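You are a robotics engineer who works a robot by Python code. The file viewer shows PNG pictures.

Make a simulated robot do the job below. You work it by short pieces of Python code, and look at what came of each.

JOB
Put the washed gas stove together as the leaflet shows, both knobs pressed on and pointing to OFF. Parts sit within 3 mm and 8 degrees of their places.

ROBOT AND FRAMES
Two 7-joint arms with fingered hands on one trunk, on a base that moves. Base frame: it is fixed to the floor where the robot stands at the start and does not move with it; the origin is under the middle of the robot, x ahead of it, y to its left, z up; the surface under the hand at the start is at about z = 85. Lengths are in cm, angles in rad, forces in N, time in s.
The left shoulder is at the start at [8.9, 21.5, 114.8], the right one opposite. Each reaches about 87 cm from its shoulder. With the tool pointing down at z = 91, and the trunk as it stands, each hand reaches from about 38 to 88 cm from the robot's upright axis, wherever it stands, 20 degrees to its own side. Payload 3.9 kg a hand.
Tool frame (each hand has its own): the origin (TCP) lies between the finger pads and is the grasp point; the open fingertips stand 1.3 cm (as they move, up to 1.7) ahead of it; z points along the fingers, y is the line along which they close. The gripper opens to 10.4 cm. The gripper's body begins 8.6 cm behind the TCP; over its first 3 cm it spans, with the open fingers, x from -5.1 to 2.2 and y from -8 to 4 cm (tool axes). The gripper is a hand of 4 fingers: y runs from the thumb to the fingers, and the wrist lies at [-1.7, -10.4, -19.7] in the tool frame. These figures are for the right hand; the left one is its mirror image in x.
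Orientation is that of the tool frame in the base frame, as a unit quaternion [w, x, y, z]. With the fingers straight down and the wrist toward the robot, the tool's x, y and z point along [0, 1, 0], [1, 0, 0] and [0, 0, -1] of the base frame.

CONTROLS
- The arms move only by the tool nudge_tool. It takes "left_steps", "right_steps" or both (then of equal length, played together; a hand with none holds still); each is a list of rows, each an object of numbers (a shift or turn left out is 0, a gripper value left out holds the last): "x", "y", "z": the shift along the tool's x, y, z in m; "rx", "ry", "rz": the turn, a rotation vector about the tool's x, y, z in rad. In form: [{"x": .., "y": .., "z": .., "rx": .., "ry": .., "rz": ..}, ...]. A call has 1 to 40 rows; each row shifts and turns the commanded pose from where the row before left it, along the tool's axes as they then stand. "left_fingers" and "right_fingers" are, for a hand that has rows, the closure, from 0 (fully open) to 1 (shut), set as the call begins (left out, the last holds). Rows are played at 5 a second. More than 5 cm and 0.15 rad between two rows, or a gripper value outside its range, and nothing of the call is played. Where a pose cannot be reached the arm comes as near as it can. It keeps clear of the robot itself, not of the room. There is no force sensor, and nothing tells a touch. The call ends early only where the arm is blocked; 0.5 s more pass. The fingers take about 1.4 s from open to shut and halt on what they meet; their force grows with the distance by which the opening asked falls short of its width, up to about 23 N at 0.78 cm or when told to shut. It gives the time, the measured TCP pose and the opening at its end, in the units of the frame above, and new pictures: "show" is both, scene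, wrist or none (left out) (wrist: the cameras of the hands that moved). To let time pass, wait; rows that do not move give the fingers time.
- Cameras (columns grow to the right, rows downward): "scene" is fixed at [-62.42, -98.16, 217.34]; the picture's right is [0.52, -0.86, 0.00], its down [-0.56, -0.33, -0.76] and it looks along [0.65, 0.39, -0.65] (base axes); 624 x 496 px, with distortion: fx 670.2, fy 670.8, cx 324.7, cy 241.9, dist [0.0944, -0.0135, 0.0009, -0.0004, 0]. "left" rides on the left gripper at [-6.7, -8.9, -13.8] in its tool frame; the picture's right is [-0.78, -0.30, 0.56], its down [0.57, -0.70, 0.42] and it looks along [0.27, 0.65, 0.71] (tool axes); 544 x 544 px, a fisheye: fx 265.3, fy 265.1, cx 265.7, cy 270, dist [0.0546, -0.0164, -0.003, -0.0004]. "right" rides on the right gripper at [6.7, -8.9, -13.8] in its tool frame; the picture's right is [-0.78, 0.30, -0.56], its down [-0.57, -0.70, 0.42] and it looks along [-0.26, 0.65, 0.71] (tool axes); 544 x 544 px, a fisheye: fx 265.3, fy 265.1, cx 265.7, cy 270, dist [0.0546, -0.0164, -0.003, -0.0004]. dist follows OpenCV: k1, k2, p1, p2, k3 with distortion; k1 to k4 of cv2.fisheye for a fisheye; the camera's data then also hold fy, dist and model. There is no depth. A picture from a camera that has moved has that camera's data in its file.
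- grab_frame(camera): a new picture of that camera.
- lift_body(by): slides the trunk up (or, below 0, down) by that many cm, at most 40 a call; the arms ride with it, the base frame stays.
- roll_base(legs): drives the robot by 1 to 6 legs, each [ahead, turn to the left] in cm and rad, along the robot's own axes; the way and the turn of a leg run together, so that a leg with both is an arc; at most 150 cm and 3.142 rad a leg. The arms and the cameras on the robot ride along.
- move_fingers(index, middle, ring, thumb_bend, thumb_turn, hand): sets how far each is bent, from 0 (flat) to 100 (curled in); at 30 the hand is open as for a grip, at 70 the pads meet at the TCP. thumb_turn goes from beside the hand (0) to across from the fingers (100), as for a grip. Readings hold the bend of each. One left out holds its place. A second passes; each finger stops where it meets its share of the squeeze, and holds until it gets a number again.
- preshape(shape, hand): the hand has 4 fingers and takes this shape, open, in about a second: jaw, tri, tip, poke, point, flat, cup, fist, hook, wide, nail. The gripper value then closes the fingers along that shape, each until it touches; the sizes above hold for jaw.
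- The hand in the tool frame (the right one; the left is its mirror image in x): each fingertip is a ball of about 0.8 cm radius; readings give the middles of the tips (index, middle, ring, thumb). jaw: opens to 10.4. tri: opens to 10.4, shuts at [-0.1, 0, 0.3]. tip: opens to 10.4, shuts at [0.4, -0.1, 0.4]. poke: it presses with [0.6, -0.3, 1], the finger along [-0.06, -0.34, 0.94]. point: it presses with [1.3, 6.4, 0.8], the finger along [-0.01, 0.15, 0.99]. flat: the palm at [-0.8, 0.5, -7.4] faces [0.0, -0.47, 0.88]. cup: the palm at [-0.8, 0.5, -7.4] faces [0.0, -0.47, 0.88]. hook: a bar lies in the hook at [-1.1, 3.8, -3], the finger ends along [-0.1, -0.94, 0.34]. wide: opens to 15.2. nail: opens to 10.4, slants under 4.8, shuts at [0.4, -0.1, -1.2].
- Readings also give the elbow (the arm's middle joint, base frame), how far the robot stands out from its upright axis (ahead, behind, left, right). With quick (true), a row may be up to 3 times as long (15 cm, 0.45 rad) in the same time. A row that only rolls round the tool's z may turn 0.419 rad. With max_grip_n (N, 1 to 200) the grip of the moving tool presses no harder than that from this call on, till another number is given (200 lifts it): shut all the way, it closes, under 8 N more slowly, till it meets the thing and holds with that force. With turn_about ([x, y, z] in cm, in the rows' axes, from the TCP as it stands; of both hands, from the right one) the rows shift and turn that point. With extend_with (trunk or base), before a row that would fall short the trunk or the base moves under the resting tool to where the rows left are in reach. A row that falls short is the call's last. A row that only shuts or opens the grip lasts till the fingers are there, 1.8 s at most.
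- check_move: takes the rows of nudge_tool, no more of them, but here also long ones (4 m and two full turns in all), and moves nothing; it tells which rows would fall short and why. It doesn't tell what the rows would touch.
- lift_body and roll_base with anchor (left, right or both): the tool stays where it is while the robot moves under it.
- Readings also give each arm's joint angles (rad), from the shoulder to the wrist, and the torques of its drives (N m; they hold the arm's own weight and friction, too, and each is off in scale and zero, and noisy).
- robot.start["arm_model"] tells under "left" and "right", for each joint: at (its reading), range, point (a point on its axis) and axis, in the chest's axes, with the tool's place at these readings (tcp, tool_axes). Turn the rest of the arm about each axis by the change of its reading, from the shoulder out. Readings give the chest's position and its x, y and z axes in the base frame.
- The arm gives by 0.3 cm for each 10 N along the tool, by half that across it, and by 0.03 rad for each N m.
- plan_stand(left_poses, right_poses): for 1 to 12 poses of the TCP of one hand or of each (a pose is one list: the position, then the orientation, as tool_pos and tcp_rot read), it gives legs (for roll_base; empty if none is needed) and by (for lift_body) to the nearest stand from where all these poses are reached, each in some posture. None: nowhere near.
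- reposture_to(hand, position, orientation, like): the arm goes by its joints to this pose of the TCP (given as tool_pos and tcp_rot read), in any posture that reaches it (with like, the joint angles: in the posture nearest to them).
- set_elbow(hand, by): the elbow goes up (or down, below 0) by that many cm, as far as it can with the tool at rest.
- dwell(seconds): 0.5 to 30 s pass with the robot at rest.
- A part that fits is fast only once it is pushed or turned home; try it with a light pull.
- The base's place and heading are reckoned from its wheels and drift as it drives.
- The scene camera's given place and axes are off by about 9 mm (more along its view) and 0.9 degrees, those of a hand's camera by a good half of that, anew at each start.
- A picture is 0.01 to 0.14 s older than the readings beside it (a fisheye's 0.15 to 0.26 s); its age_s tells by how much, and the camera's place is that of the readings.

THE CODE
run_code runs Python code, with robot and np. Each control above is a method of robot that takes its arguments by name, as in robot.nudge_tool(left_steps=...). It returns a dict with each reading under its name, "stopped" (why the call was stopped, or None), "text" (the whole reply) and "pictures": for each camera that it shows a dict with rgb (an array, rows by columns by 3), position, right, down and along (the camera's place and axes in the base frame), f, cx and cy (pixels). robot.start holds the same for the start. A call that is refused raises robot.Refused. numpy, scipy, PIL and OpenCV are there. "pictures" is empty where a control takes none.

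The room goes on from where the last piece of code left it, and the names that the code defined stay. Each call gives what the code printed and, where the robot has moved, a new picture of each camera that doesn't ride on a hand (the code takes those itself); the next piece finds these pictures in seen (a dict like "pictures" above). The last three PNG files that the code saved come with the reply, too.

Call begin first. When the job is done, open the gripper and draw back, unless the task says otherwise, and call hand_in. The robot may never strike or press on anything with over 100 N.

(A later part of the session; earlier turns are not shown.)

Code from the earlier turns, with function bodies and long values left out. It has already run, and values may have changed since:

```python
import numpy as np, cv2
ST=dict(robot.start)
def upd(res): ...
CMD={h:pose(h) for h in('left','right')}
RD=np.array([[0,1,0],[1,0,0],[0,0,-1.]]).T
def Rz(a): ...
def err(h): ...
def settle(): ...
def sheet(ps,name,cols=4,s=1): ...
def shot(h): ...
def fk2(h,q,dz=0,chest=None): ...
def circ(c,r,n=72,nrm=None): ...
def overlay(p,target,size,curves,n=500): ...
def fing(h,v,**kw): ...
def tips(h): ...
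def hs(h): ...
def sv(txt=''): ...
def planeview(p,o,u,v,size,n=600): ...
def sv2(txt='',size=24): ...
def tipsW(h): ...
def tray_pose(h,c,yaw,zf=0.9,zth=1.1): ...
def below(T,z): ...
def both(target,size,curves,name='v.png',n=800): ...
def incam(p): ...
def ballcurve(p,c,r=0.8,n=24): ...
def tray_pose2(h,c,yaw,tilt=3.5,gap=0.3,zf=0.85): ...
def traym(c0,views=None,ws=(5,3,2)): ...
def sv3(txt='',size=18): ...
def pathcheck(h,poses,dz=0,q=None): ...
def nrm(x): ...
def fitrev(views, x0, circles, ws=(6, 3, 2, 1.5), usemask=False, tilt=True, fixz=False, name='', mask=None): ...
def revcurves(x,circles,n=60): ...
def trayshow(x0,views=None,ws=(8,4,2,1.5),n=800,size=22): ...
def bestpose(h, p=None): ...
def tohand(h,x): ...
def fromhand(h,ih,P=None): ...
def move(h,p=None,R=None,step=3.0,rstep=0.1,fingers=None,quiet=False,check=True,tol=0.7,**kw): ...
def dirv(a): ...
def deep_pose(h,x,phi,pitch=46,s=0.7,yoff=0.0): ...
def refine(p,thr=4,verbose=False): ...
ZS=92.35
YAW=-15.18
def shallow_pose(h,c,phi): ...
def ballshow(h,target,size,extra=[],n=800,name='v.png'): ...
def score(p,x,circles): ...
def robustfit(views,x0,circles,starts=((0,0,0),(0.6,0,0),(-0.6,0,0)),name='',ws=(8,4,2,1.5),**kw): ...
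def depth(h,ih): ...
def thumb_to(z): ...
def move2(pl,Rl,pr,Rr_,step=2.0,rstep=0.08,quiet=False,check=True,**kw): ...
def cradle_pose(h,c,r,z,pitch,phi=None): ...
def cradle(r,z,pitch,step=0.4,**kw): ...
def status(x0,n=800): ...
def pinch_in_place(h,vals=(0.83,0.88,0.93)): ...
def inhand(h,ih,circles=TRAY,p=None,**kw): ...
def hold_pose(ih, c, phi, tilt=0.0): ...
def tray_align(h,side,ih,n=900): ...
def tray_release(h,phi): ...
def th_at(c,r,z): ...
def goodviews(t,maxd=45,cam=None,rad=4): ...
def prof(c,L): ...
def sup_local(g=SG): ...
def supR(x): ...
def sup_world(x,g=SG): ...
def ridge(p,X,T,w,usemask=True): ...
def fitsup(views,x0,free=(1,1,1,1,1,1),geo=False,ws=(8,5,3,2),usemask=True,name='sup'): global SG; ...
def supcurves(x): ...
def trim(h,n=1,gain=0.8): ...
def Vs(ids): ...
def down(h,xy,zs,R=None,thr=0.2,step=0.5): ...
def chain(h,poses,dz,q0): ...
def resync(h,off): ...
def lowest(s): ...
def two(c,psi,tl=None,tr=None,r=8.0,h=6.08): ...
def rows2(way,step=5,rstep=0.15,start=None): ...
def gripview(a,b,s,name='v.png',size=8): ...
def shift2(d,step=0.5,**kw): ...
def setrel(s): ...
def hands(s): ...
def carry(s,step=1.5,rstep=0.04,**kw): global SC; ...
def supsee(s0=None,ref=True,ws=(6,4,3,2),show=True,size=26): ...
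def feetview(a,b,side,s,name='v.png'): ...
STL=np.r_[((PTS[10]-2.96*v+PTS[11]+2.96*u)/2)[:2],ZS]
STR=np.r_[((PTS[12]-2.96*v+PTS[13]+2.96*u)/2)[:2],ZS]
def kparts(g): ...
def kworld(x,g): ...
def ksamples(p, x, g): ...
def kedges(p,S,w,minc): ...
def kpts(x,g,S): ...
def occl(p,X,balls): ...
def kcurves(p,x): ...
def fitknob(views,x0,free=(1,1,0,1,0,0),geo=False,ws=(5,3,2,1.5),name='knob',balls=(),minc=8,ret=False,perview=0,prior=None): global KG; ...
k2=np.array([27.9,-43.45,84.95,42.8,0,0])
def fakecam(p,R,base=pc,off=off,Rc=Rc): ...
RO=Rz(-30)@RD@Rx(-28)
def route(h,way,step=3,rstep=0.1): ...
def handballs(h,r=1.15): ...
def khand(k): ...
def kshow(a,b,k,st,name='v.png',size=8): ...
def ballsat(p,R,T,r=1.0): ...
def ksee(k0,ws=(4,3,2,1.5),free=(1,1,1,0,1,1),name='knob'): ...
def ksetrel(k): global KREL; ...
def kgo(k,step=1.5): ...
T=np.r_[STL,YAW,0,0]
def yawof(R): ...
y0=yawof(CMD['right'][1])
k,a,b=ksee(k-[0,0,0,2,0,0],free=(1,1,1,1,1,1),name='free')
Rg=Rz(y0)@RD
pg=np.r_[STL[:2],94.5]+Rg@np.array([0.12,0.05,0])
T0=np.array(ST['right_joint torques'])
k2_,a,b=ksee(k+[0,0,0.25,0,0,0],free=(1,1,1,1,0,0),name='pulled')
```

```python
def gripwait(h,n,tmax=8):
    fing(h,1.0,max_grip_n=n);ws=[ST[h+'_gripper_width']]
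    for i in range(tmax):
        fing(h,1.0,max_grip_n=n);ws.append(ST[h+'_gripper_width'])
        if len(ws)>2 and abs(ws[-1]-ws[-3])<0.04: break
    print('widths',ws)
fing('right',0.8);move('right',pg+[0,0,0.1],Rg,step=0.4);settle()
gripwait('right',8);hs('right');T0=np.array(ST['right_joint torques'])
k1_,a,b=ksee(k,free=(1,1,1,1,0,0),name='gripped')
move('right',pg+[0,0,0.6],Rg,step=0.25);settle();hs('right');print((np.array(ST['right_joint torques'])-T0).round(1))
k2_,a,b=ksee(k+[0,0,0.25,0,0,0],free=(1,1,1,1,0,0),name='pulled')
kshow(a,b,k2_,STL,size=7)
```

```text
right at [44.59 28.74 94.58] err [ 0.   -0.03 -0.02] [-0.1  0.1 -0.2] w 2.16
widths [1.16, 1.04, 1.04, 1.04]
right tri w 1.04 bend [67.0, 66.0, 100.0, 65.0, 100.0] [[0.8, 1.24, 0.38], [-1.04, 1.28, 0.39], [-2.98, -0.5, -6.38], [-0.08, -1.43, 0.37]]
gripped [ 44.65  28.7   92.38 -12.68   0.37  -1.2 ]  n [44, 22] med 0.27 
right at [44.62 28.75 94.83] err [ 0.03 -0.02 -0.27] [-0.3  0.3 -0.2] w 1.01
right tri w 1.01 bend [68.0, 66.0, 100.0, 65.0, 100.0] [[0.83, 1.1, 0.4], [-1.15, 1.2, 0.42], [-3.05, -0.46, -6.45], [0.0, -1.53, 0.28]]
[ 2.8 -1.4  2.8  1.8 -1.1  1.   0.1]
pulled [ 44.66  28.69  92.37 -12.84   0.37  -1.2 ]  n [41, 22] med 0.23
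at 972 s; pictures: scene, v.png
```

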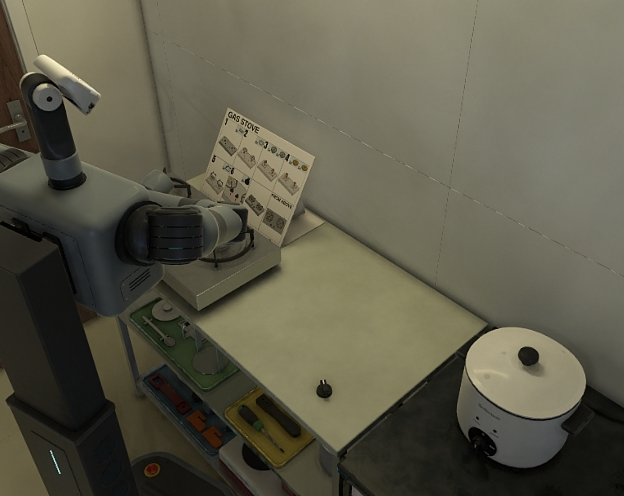

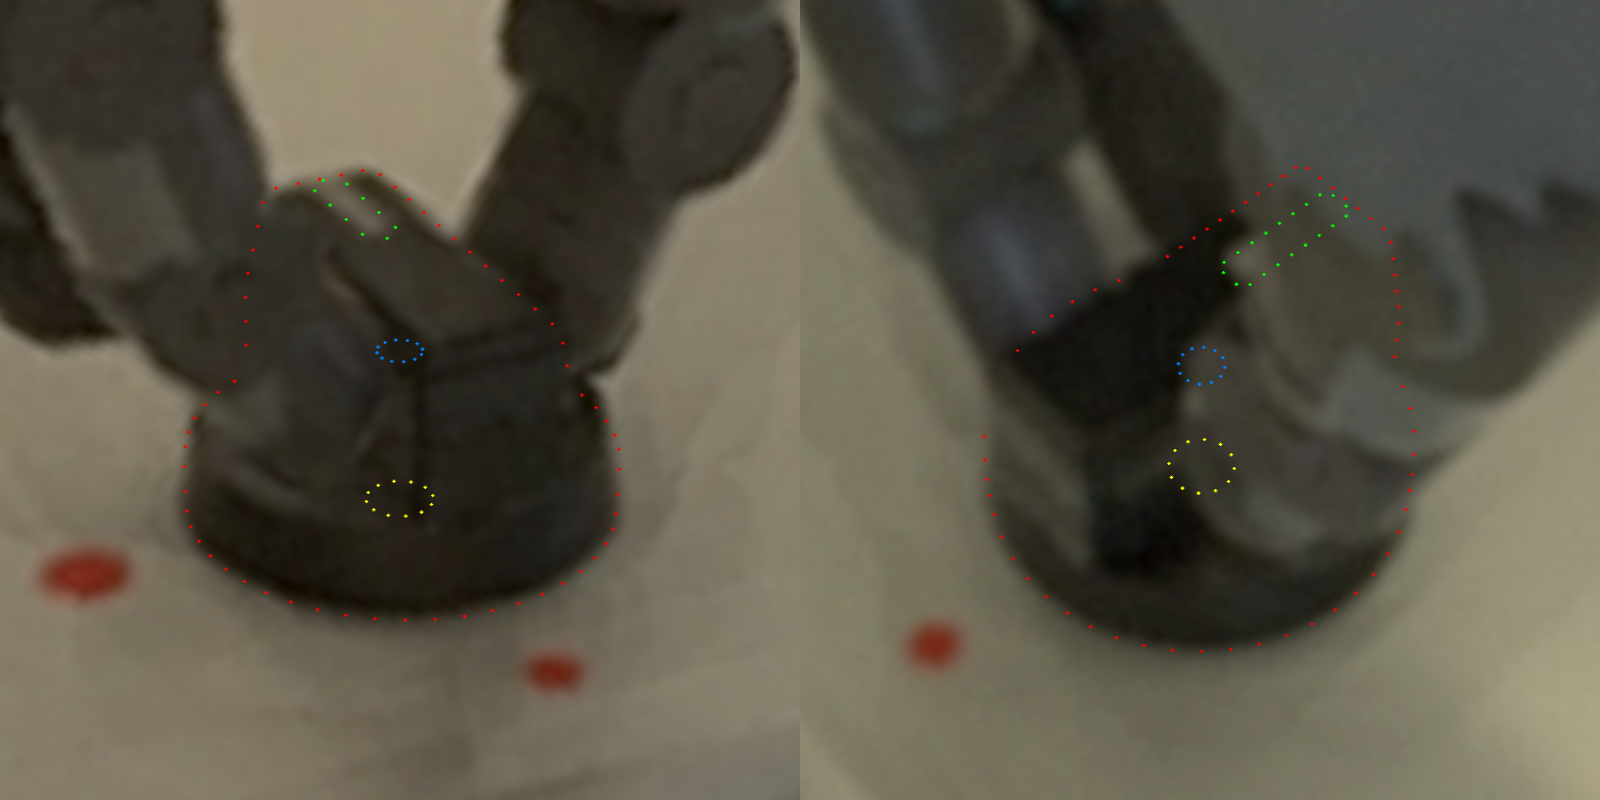

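```python
def force(h,dT):
    q=np.array(ST[h+'_joint angles']);P,RR,pts,axs=fk2(h,q,0,None)
    J=np.cross(axs,P-pts)/100
    w=np.array([1/0.3,1/0.5,1/0.3,1/0.3,1/0.08,1/0.08,1/0.05])
    return -np.linalg.lstsq(J*w[:,None],np.array(dT)*w,rcond=None)[0]   # force of the world on the hand
print('force on hand',force('right',np.array(ST['right_joint torques'])-T0).round(1))
move('right',pg+[0,0,0.2],Rg,step=0.4);fing('right',0.66,max_grip_n=30);settle()
move('right',pg+[0,0,8],Rg,step=1.2)
upd(robot.preshape(shape='poke',hand='right'));settle();hs('right')
a=refine(shot('left'));b=refine(shot('right'))
T_=tipsW('right')
sheet([overlay(p,pg+[0,0,6],20,[np.concatenate([ballcurve(p,t) for t in T_])],800) for p in (a,b)],'v.png',2)
```

```text
force on hand [-2.  -1.6 -7.4]
right at [44.65 28.84 94.62] err [ 0.06  0.07 -0.08] [0.  0.1 0. ] w 1.01
right at [ 44.74  28.72 102.52] err [ 0.15 -0.05  0.02] [-0.1  0.2 -0.1] w 3.49
right poke w 0.02 bend [71.0, 93.0, 95.0, 100.0, 100.0] [[0.72, 0.01, 0.3], [-1.11, -0.38, -4.61], [-3.03, -0.71, -5.36], [0.78, -0.33, -4.06]]
at 978 s; pictures: scene, v.png
```

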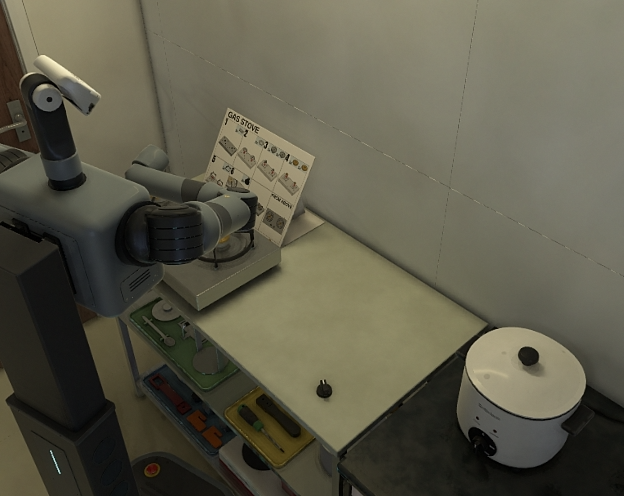

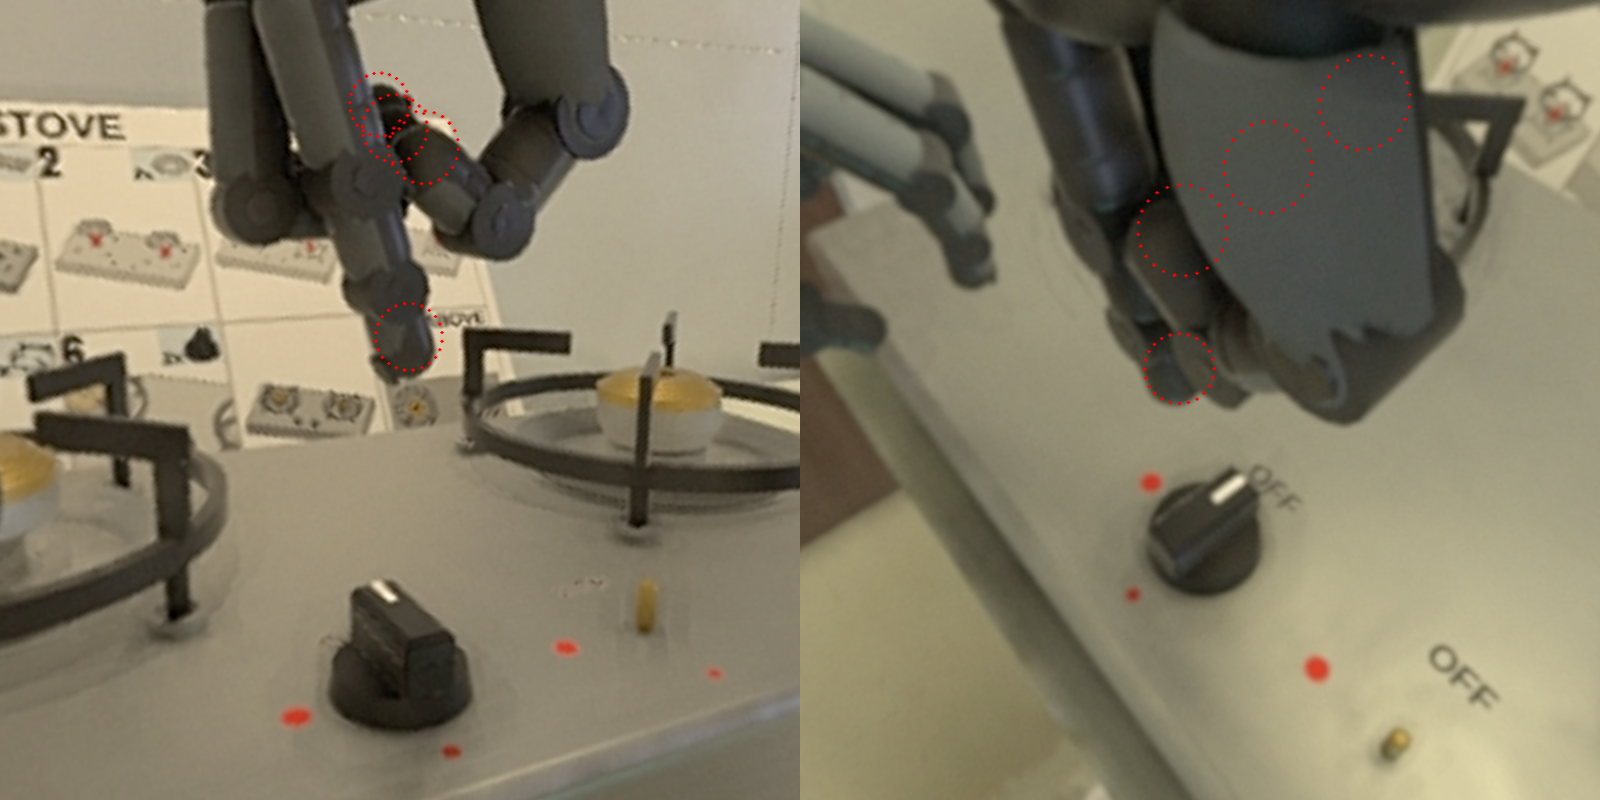

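```python
def press(st,R,Fmax=20):
    p=np.r_[st[:2],0]-R@np.array([0.72,0.15,0]);p[2]=96.6
    move('right',p,R,step=1.2);settle();T0=np.array(ST['right_joint torques'])
    for z in np.arange(96.2,94.7,-0.2):
        move('right',np.r_[p[:2],z],R,step=0.2,quiet=True,tol=2);settle()
        F=force('right',np.array(ST['right_joint torques'])-T0)
        print(round(z,2),err('right')[0].round(2),'F',F.round(1),tips('right')[0])
        if F[2]>Fmax or abs(tips('right')[0][1])>0.7: break
    k,a,b=ksee(np.r_[st,YAW,0,0],free=(1,1,1,1,0,0),name='pressed');kshow(a,b,k,st,size=8,name='v1.png')
    move('right',np.r_[p[:2],102],R,step=1.0);settle()
    k,a,b=ksee(k,free=(1,1,1,1,1,1),name='free');kshow(a,b,k,st,size=7)
    return k
kL=press(STL,Rz(74.8)@RD)
```

```text
right at [45.39 28.33 96.47] err [ 0.05 -0.02 -0.13] [-0.2 -0.1 -0.1] w 0.02
96.2 [ 0.06 -0.05 -0.13] F [-0.1 -0.5  0.7] [0.72 0.01 0.3 ]
96.0 [ 0.06 -0.    0.14] F [ 0.3 -0.3  3.4] [0.72 0.01 0.3 ]
95.8 [ 0.06 -0.    0.31] F [1.6 0.  5.5] [ 0.66 -0.1   0.32]
95.6 [-0.   -0.    0.59] F [2.7 0.3 8.9] [ 0.66 -0.1   0.32]
95.4 [ 0.01 -0.    0.74] F [ 2.  -1.1 10.6] [ 0.66 -0.1   0.32]
95.2 [ 0.01 -0.01  0.94] F [ 1.8 -1.2 13.2] [ 0.66 -0.1   0.32]
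95.0 [0.06 0.02 1.11] F [ 3.3 -1.6 15.6] [ 0.66 -0.1   0.32]
94.8 [0.07 0.04 1.31] F [ 1.8 -3.4 19. ] [ 0.66 -0.1   0.32]
pressed [ 44.63  28.7   92.39 -13.89   0.     0.  ]  n [50, 35] med 0.20 
right at [ 45.44  28.37 102.09] err [0.1  0.02 0.09] [-0.2  0.3 -0.1] w 0.02
free [ 44.65  28.69  92.37 -12.82   0.42  -0.26]  n [67, 63] med 0.24
at 992 s; pictures: scene, v1.png, v.png
```

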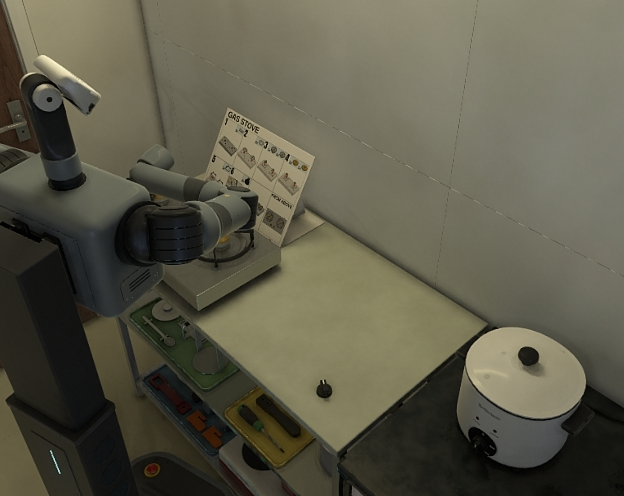

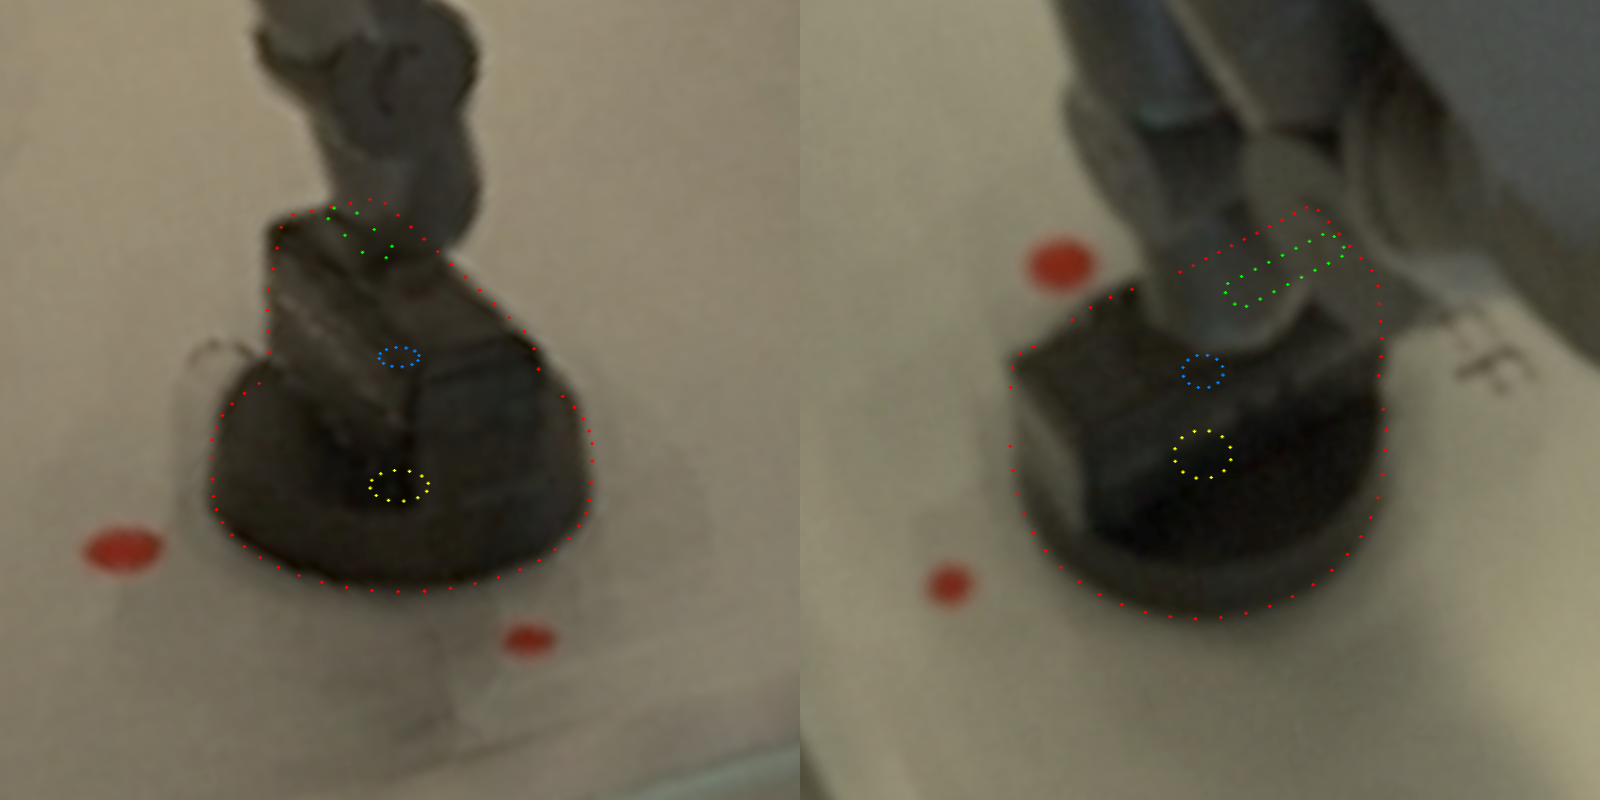

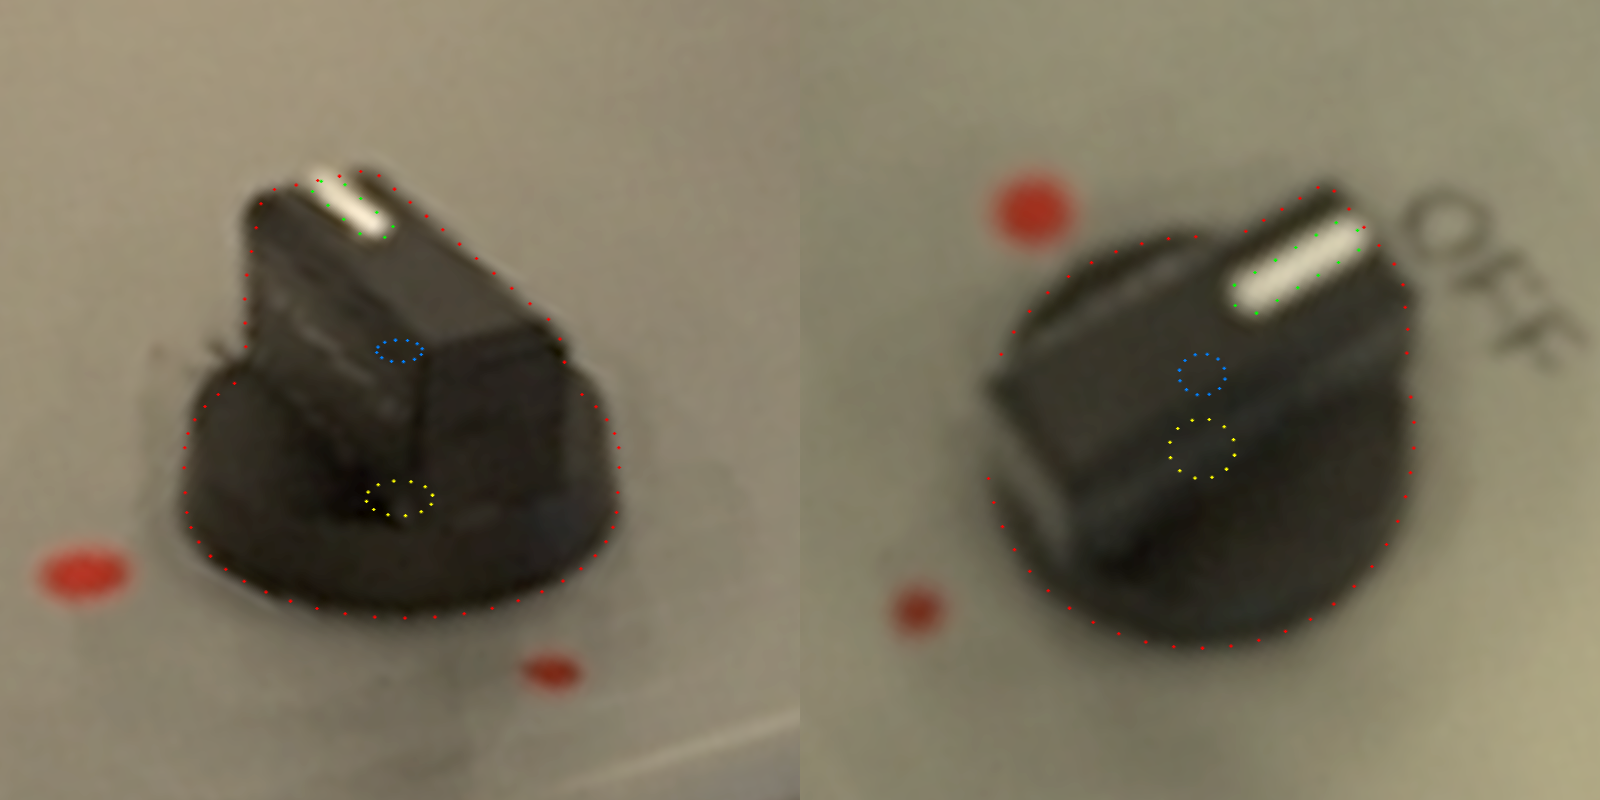

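```python
move('right',[43,20,105],Rz(74.8)@RD)
upd(robot.preshape(shape='tri',hand='right'))
Rg=Rz(k2[3]+90)@RD
way=[([43,-5,105],Rz(80)@RD),([40,-30,100],Rz(105)@RD),(k2[:3]+[0,0,7],Rg)]
if route('right',way+[(k2[:3]+[0,0,2.1],Rg)],4,0.12):
    for p,R in way: move('right',p,R,step=4,rstep=0.12,fingers=0.68)
if route('left',[([42.5,36.5,98],RO)]): move('left',[42.5,36.5,98],RO)
settle();hs('right');print(ST['right_joint angles'],ST['right_elbow'])
b=shot('right');a=refine(shot('left'))
kr=fitknob([b],k2,ws=(5,3,2),balls=handballs('right'))
sheet([overlay(a,STR+[0,2,1],16,[circ(STR+[0,0,1.5],0.3,12)],800),overlay(b,kr[:3]+[0,0,2],12,kcurves(b,kr),800)],'v.png',2)
```

```text
right at [ 43.07  19.94 104.97] err [ 0.07 -0.06 -0.03] [-0.1  0.1  0. ] w 0.02
21 every row is in reach
right at [ 43.16  -5.03 105.09] err [ 0.16 -0.03  0.09] [ 0.1 -0.  -0.1] w 3.2
right at [ 40.23 -30.15  99.95] err [ 0.23 -0.15 -0.05] [0.2 0.  0.1] w 3.29
right at [ 27.97 -43.48  91.96] err [ 0.07 -0.03  0.01] [ 0.3 -0.1 -0.1] w 3.29
2 every row is in reach
left at [42.46 36.67 98.16] err [-0.04  0.17  0.16] [ 0.1 -0.2  0. ] w 2.95
right tri w 3.29 bend [57.0, 57.0, 95.0, 57.0, 100.0] [[0.92, 2.47, 0.4], [-1.08, 2.41, 0.44], [-3.03, -0.71, -5.36], [-0.03, -2.59, 0.29]]
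[0.433, 1.635, -1.171, 1.831, 2.1, -1.171, -2.316] [12.87, -50.94, 138.16]
knob [ 27.58 -43.57  84.95  44.12   0.     0.  ]  n [55] med 0.18
at 1002 s; pictures: scene, v.png
```

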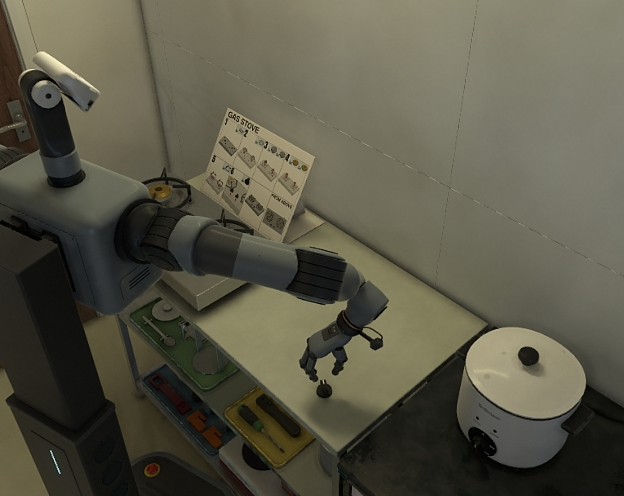

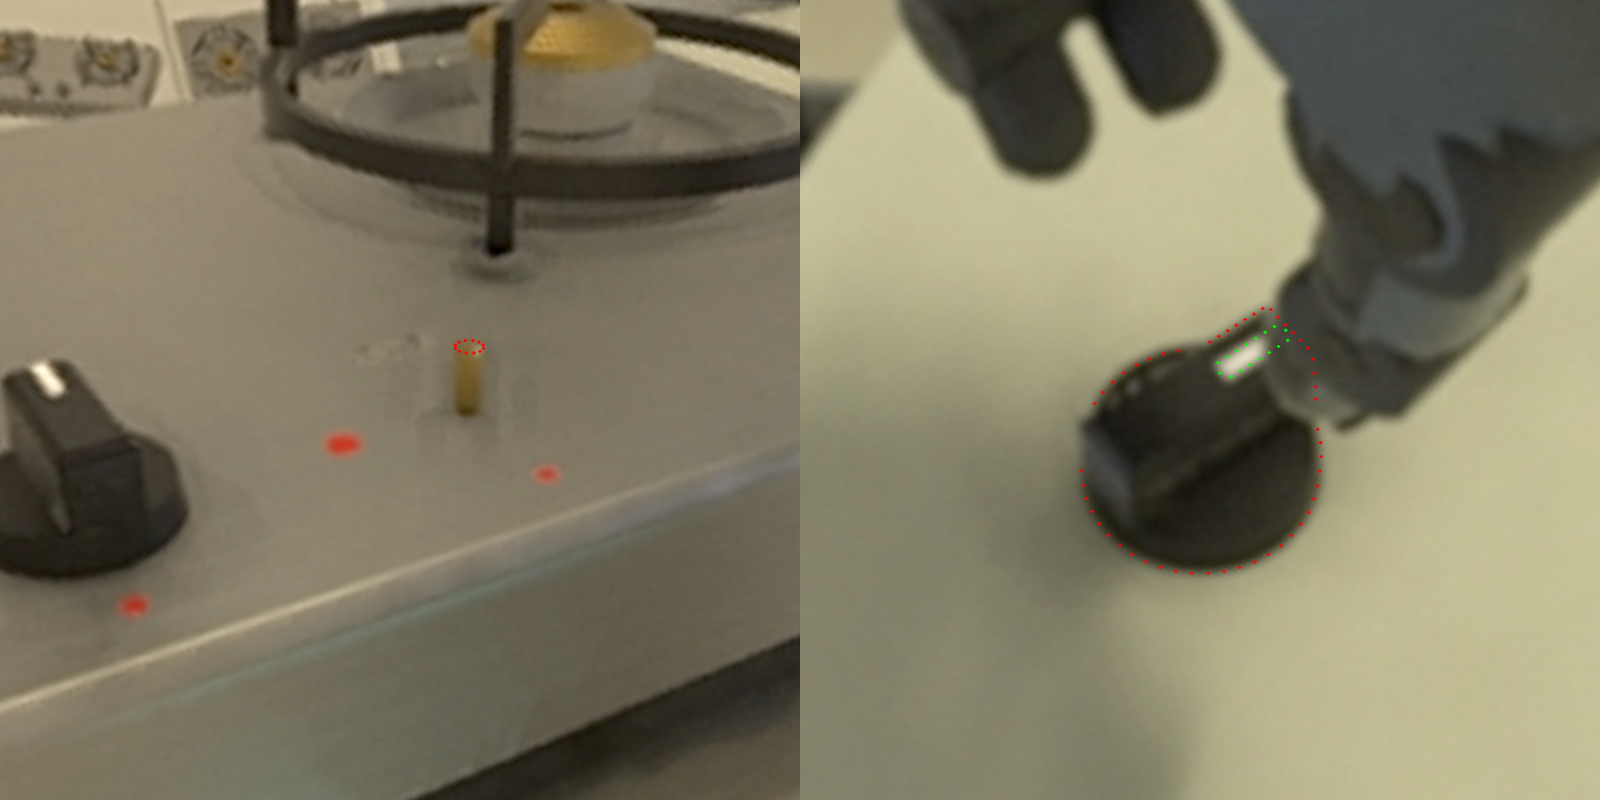

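```python
Rg=Rz(kr[3]+90-0.5)@RD
pg=np.r_[kr[:2],87.05]+Rg@np.array([0.08,0.08,0])
move('right',pg+[0,0,1.5],Rg,step=1.2);settle()
b=shot('right');kr=fitknob([b],kr,ws=(3,2),balls=handballs('right'))
pg=np.r_[kr[:2],87.05]+Rg@np.array([0.08,0.08,0])
move('right',pg,Rg,step=0.5,fingers=0.74);settle()
print(((tipsW('right')[[0,1,3]]-kr[:3])@supR(kr)).round(2))
gripwait('right',7);hs('right')
b=shot('right');kg=fitknob([b],kr,ws=(3,2),free=(1,1,0,0,0,0),balls=handballs('right',1.0));ksetrel(kg)
move('right',pg+[1,0.5,2],Rg,step=0.7);settle();hs('right');upd(robot.dwell(seconds=3));hs('right')
b2=shot('right');kg2=fitknob([b2],kg+[1,0.5,2,0,0,0],ws=(3,2),free=(1,1,0,0,0,0),balls=handballs('right',1.0))
sheet([overlay(b,kg[:3]+[0,0,1.5],8,kcurves(b,kg),800),overlay(b2,kg[:3]+[1,0.5,3.5],8,kcurves(b2,kg2),800)],'v.png',2)
```

```text
right at [ 27.33 -43.6   88.53] err [-0.14 -0.03 -0.02] [0.2 0.1 0.1] w 3.29
knob [ 27.56 -43.68  84.95  42.99   0.     0.  ]  n [40] med 0.20 
right at [ 27.61 -43.7   87.14] err [ 0.17 -0.03  0.09] [0.2 0.1 0.2] w 2.71
[[-0.96  2.01  1.81]
 [ 1.1   2.04  1.77]
 [ 0.01 -2.19  1.9 ]]
widths [1.04, 0.95, 0.95, 0.95]
right tri w 0.95 bend [67.0, 68.0, 100.0, 65.0, 100.0] [[0.78, 1.07, 0.4], [-1.11, 1.16, 0.41], [-2.97, -0.53, -6.43], [0.04, -1.49, 0.32]]
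knob [ 27.7  -43.55  84.95  42.99   0.     0.  ]  n [19] med 0.11 
right at [ 28.38 -43.17  89.11] err [-0.06  0.    0.06] [ 0.1 -0.1  0.2] w 0.95
right tri w 0.95 bend [67.0, 68.0, 100.0, 65.0, 100.0] [[0.78, 1.07, 0.4], [-1.11, 1.16, 0.41], [-2.97, -0.53, -6.43], [0.04, -1.49, 0.32]]
right tri w 0.92 bend [67.0, 67.0, 100.0, 65.0, 100.0] [[0.78, 1.07, 0.4], [-1.11, 1.16, 0.41], [-2.94, -0.38, -6.39], [0.04, -1.49, 0.32]]
knob [ 28.77 -43.21  86.95  42.99   0.     0.  ]  n [20] med 0.07
at 1013 s; pictures: scene, v.png
```

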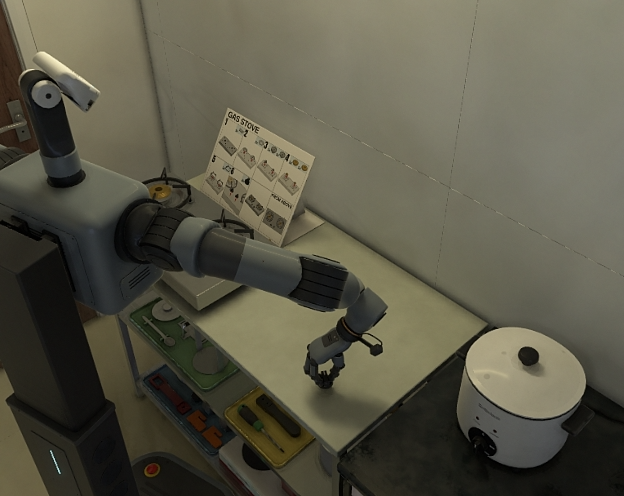

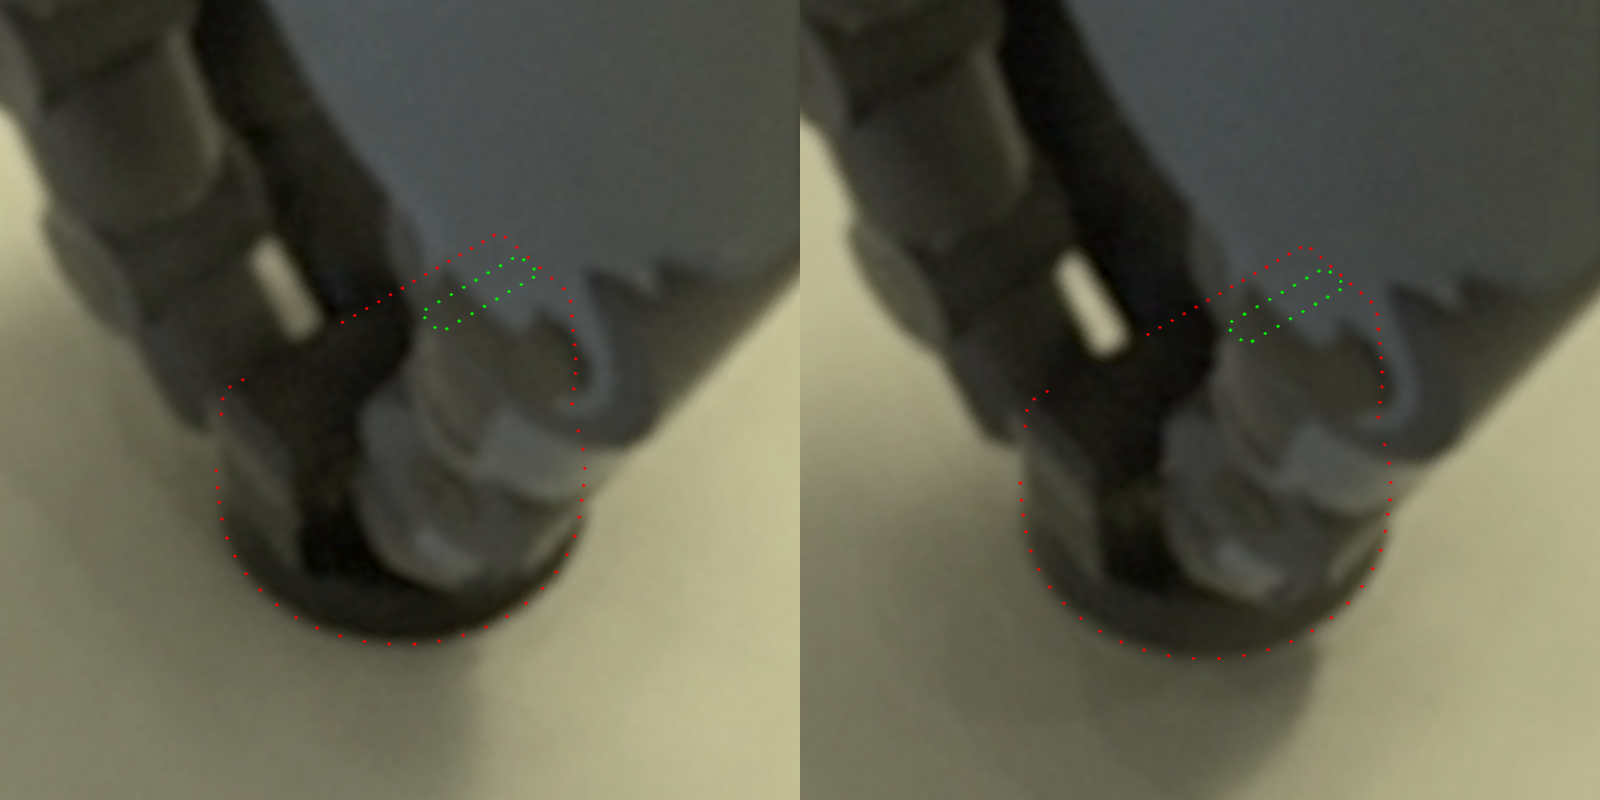

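```python
kt=np.array([43,-17,84.95,-5,0,0.])
p,R=khand(kt)
move('right',p+[0,0,1.2],R,step=2.5,rstep=0.08);hs('right')
move('right',p+[0,0,0.0],R,step=0.5);settle()
fing('right',0.74);settle()
b=shot('right');kr=fitknob([b],kt,ws=(5,3,2),balls=handballs('right'))
Rg=Rz(kr[3]+90)@RD
pg=np.r_[kr[:2],87.05]+Rg@np.array([0.08,0.08,0])
move('right',pg,Rg,step=0.5,fingers=0.8);settle()
z=down('right',pg[:2],[87.05,86.9,86.75,86.6],thr=0.13);print(z)
b=shot('right');kr=fitknob([b],kr,ws=(3,2),balls=handballs('right'))
sheet([overlay(b,kr[:3]+[0,0,1.5],8,kcurves(b,kr),800)],'v.png',1)
```

```text
right at [ 42.88 -16.9   88.28] err [ 0.14 -0.01  0.03] [-0.2  0.  -0.2] w 0.92
right tri w 0.92 bend [67.0, 67.0, 100.0, 65.0, 100.0] [[0.78, 1.07, 0.4], [-1.11, 1.16, 0.41], [-2.94, -0.38, -6.39], [0.04, -1.49, 0.32]]
right at [ 42.82 -17.12  87.09] err [ 0.08 -0.23  0.04] [-0.1  0.  -0.2] w 0.93
knob [ 42.98 -17.14  84.95  -0.27   0.     0.  ]  n [12] med 0.06 
right at [ 42.93 -17.13  86.91] err [ 0.02 -0.07 -0.14] [ 0.   0.  -0.2] w 2.28
87.05 [ 0.02 -0.05 -0.12] [ 0.   0.  -0.2] 2.18 [0. 0. 0. 0. 0. 0. 0.] [ 0.41  0.39 -5.4   0.31]
86.9 [ 0.08 -0.14  0.  ] [-0.1  0.  -0.2] 2.22 [-0.5  0.2 -0.3 -0.3  0.  -0.  -0. ] [ 0.41  0.39 -5.4   0.31]
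86.75 [ 0.08 -0.14  0.16] [-0.3  0.  -0.4] 1.97 [-1.1 -0.7 -0.7 -1.  -0.1  0.1 -0.1] [ 0.41  0.39 -5.4   0.31]
86.75
knob [ 42.79 -17.37  84.95  -0.36   0.     0.  ]  n [14] med 0.12
at 1024 s; pictures: scene, v.png
```

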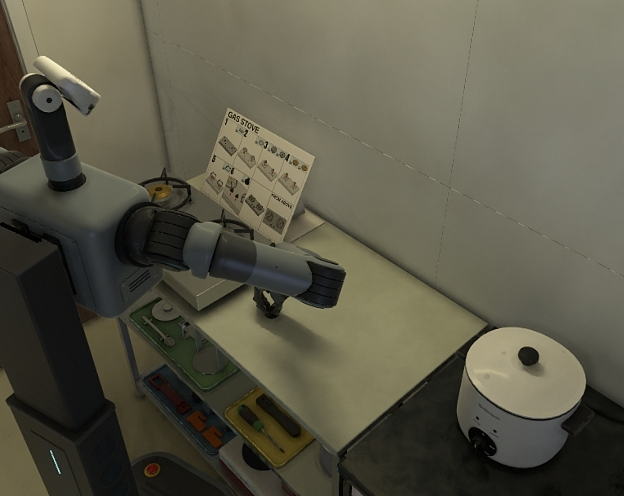

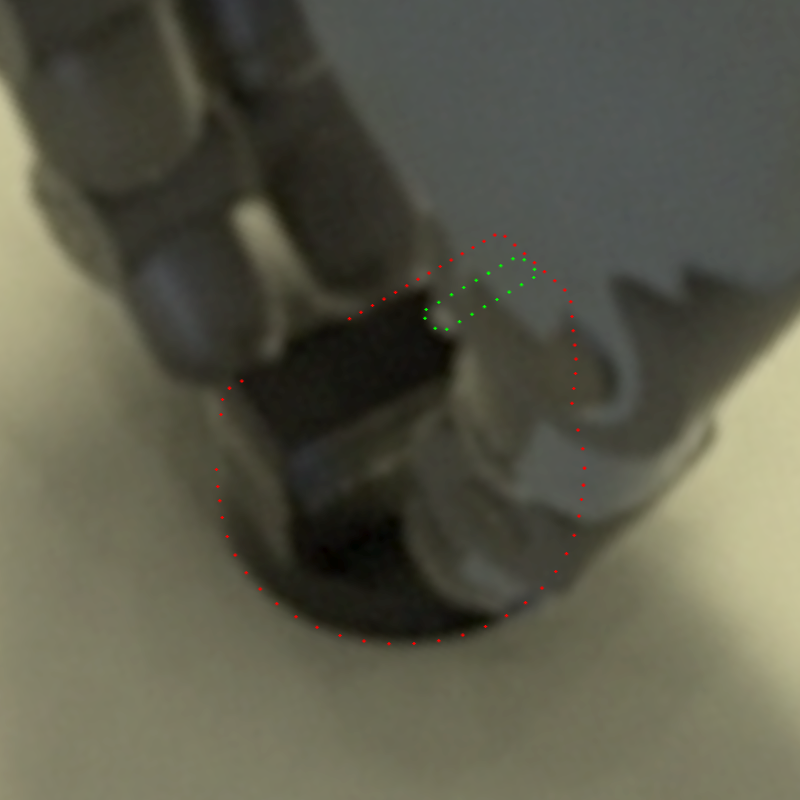

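```python
pg=np.r_[pg[:2]+[-0.08,-0.08],86.98]
move('right',pg,Rg,quiet=True)
T=np.r_[STR,YAW,0,0]
KREL=(np.array([-0.1,-0.1,2.05]),Rg.T@Rz(kr[3]))
way=[([43,-15,95],Rz(85)@RD),([44,-9,103],Rz(80)@RD),([44,12,103],khand(T)[1]),khand(T+[1,0,7,0,0,0]),khand(T+[0,0,2.5,0,0,0])]
if route('right',way+[khand(T)],3,0.1):
    gripwait('right',7);hs('right')
    b=shot('right');kg=fitknob([b],kr,ws=(3,2),free=(1,1,0,0,0,0),balls=handballs('right',1.0));ksetrel(kg);print(KREL[0])
    move('right',pg+[0,0,1.5],step=0.7)
    way[-1]=khand(T+[0,0,2.5,0,0,0])
    for p,R in way: move('right',p,R,step=3)
    settle();hs('right')
    k,a,b=ksee(T+[0,0,2.5,0,0,0],ws=(6,4,3,2,1.5),name='over')
    k,a,b=ksee(k,ws=(2,1.5),free=(1,1,1,1,1,1),name='over, yaw free')
    kshow(a,b,k,STR,size=7)
```

```text
20 every row is in reach
widths [1.69, 1.68, 1.54, 1.54, 1.54]
right tri w 1.54 bend [66.0, 63.0, 100.0, 63.0, 100.0] [[0.81, 1.27, 0.36], [-1.08, 1.77, 0.47], [-2.89, -0.49, -6.39], [-0.02, -1.78, 0.27]]
knob [ 42.87 -17.36  84.95  -0.36   0.     0.  ]  n [17] med 0.08 
[-0.051 -0.222  2.03 ]
right at [ 42.93 -17.27  88.44] err [ 0.1  -0.13 -0.04] [-0.2 -0.1 -0.2] w 1.54
right at [ 43.02 -15.04  95.01] err [ 0.02 -0.04  0.01] [ 0.1  0.1 -0. ] w 1.53
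right at [ 44.05  -9.08 103.05] err [ 0.05 -0.08  0.05] [-0.1  0.2 -0.2] w 1.53
right at [ 44.11  11.99 102.98] err [ 0.11 -0.01 -0.02] [0.  0.1 0. ] w 1.49
right at [ 43.54  20.67 101.41] err [ 0.12 -0.03  0.01] [0.  0.1 0. ] w 1.49
right at [42.6  20.68 96.83] err [ 0.1  -0.12 -0.05] [0.  0.1 0. ] w 1.49
right tri w 1.49 bend [66.0, 63.0, 100.0, 64.0, 100.0] [[0.81, 1.27, 0.36], [-1.08, 1.77, 0.47], [-2.89, -0.49, -6.39], [-0.02, -1.78, 0.27]]
over [ 42.7   20.58  94.53 -15.18   2.86   3.1 ]  n [34, 21] med 0.13 
over, yaw free [ 42.7   20.58  94.52 -15.87   2.92   3.09]  n [33, 21] med 0.12
at 1035 s; pictures: scene, v.png
```

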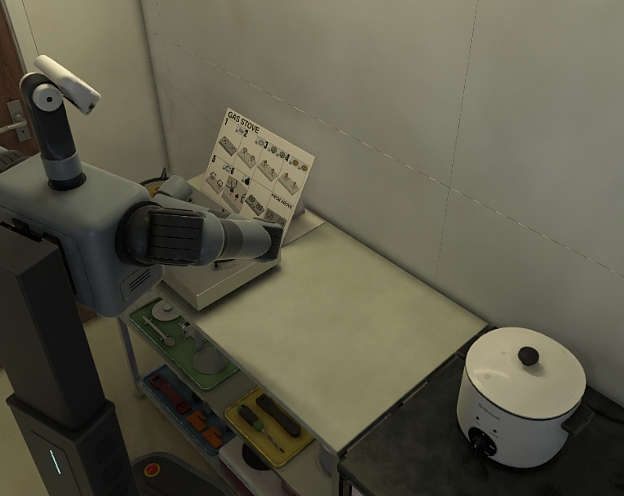

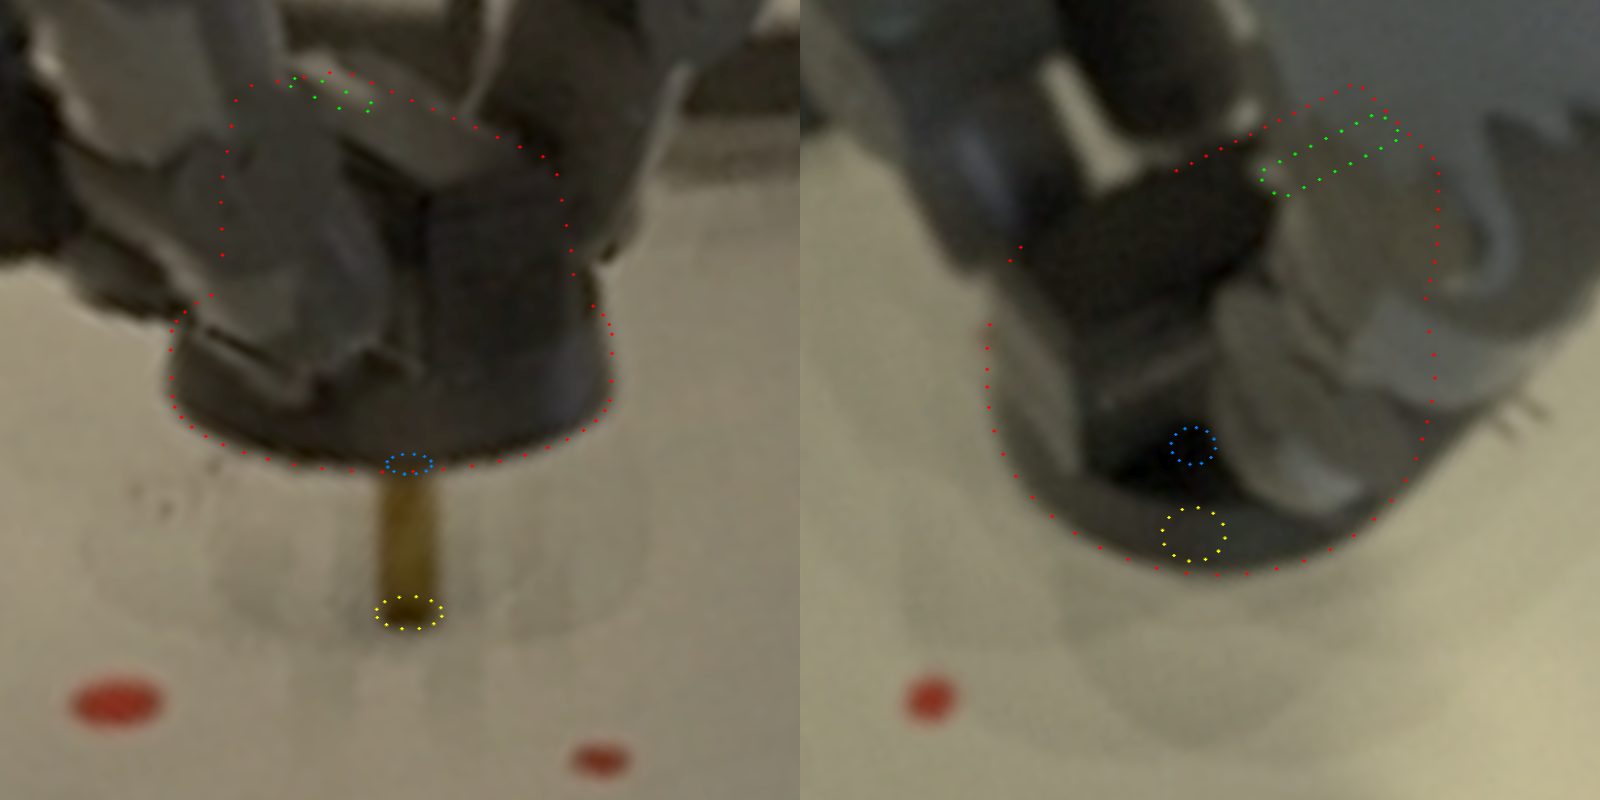

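```python
k[4:]*=0.75;ksetrel(k)
kgo(T+[0,0,1.8,0,0,0],0.4);settle();hs('right')
k,a,b=ksee(T+[0,0,1.8,0,0,0],name='near');k[4:]*=0.5;ksetrel(k)
if np.linalg.norm(k[:2]-STR[:2])<0.15 and np.abs(k[4:]).max()<3:
    T0=np.array(ST['right_joint torques'])
    for h in (1.55,1.15,0.8):
        kgo(T+[0,0,h,0,0,0],0.3);settle()
        k,a,b=ksee(T+[0,0,h,0,0,0],name='h%.1f'%h);print(err('right')[0].round(2),ST['right_gripper_width'],force('right',np.array(ST['right_joint torques'])-T0).round(1))
        if k[2]-ZS>h+0.2: break
k,a,b=ksee(k,ws=(2,1.5),free=(1,1,1,1,1,1),name='yaw free')
kshow(a,b,k,STR,size=7)
```

```text
right tri w 1.49 bend [66.0, 63.0, 100.0, 64.0, 100.0] [[0.81, 1.27, 0.36], [-1.08, 1.77, 0.47], [-2.89, -0.49, -6.39], [-0.02, -1.78, 0.27]]
near [ 42.58  20.58  94.15 -15.18   0.7    0.08]  n [33, 21] med 0.10 
h1.6 [ 42.42  20.6   93.9  -15.18  -0.36  -1.21]  n [35, 19] med 0.16 
[ 0.11 -0.02 -0.14] 1.49 [-0.  -0.2  0.2]
h1.1 [ 42.45  20.59  93.48 -15.18   0.07   0.14]  n [33, 19] med 0.10 
[ 0.09 -0.08 -0.08] 1.49 [ 0.1 -0.3  0.3]
h0.8 [ 42.4   20.58  93.19 -15.18   0.39  -1.18]  n [37, 18] med 0.14 
[ 0.12 -0.12 -0.04] 1.49 [ 0.2 -0.1  0.1]
yaw free [ 42.4   20.58  93.18 -16.03   0.37  -0.99]  n [37, 20] med 0.11
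at 1040 s; pictures: scene, v.png
```

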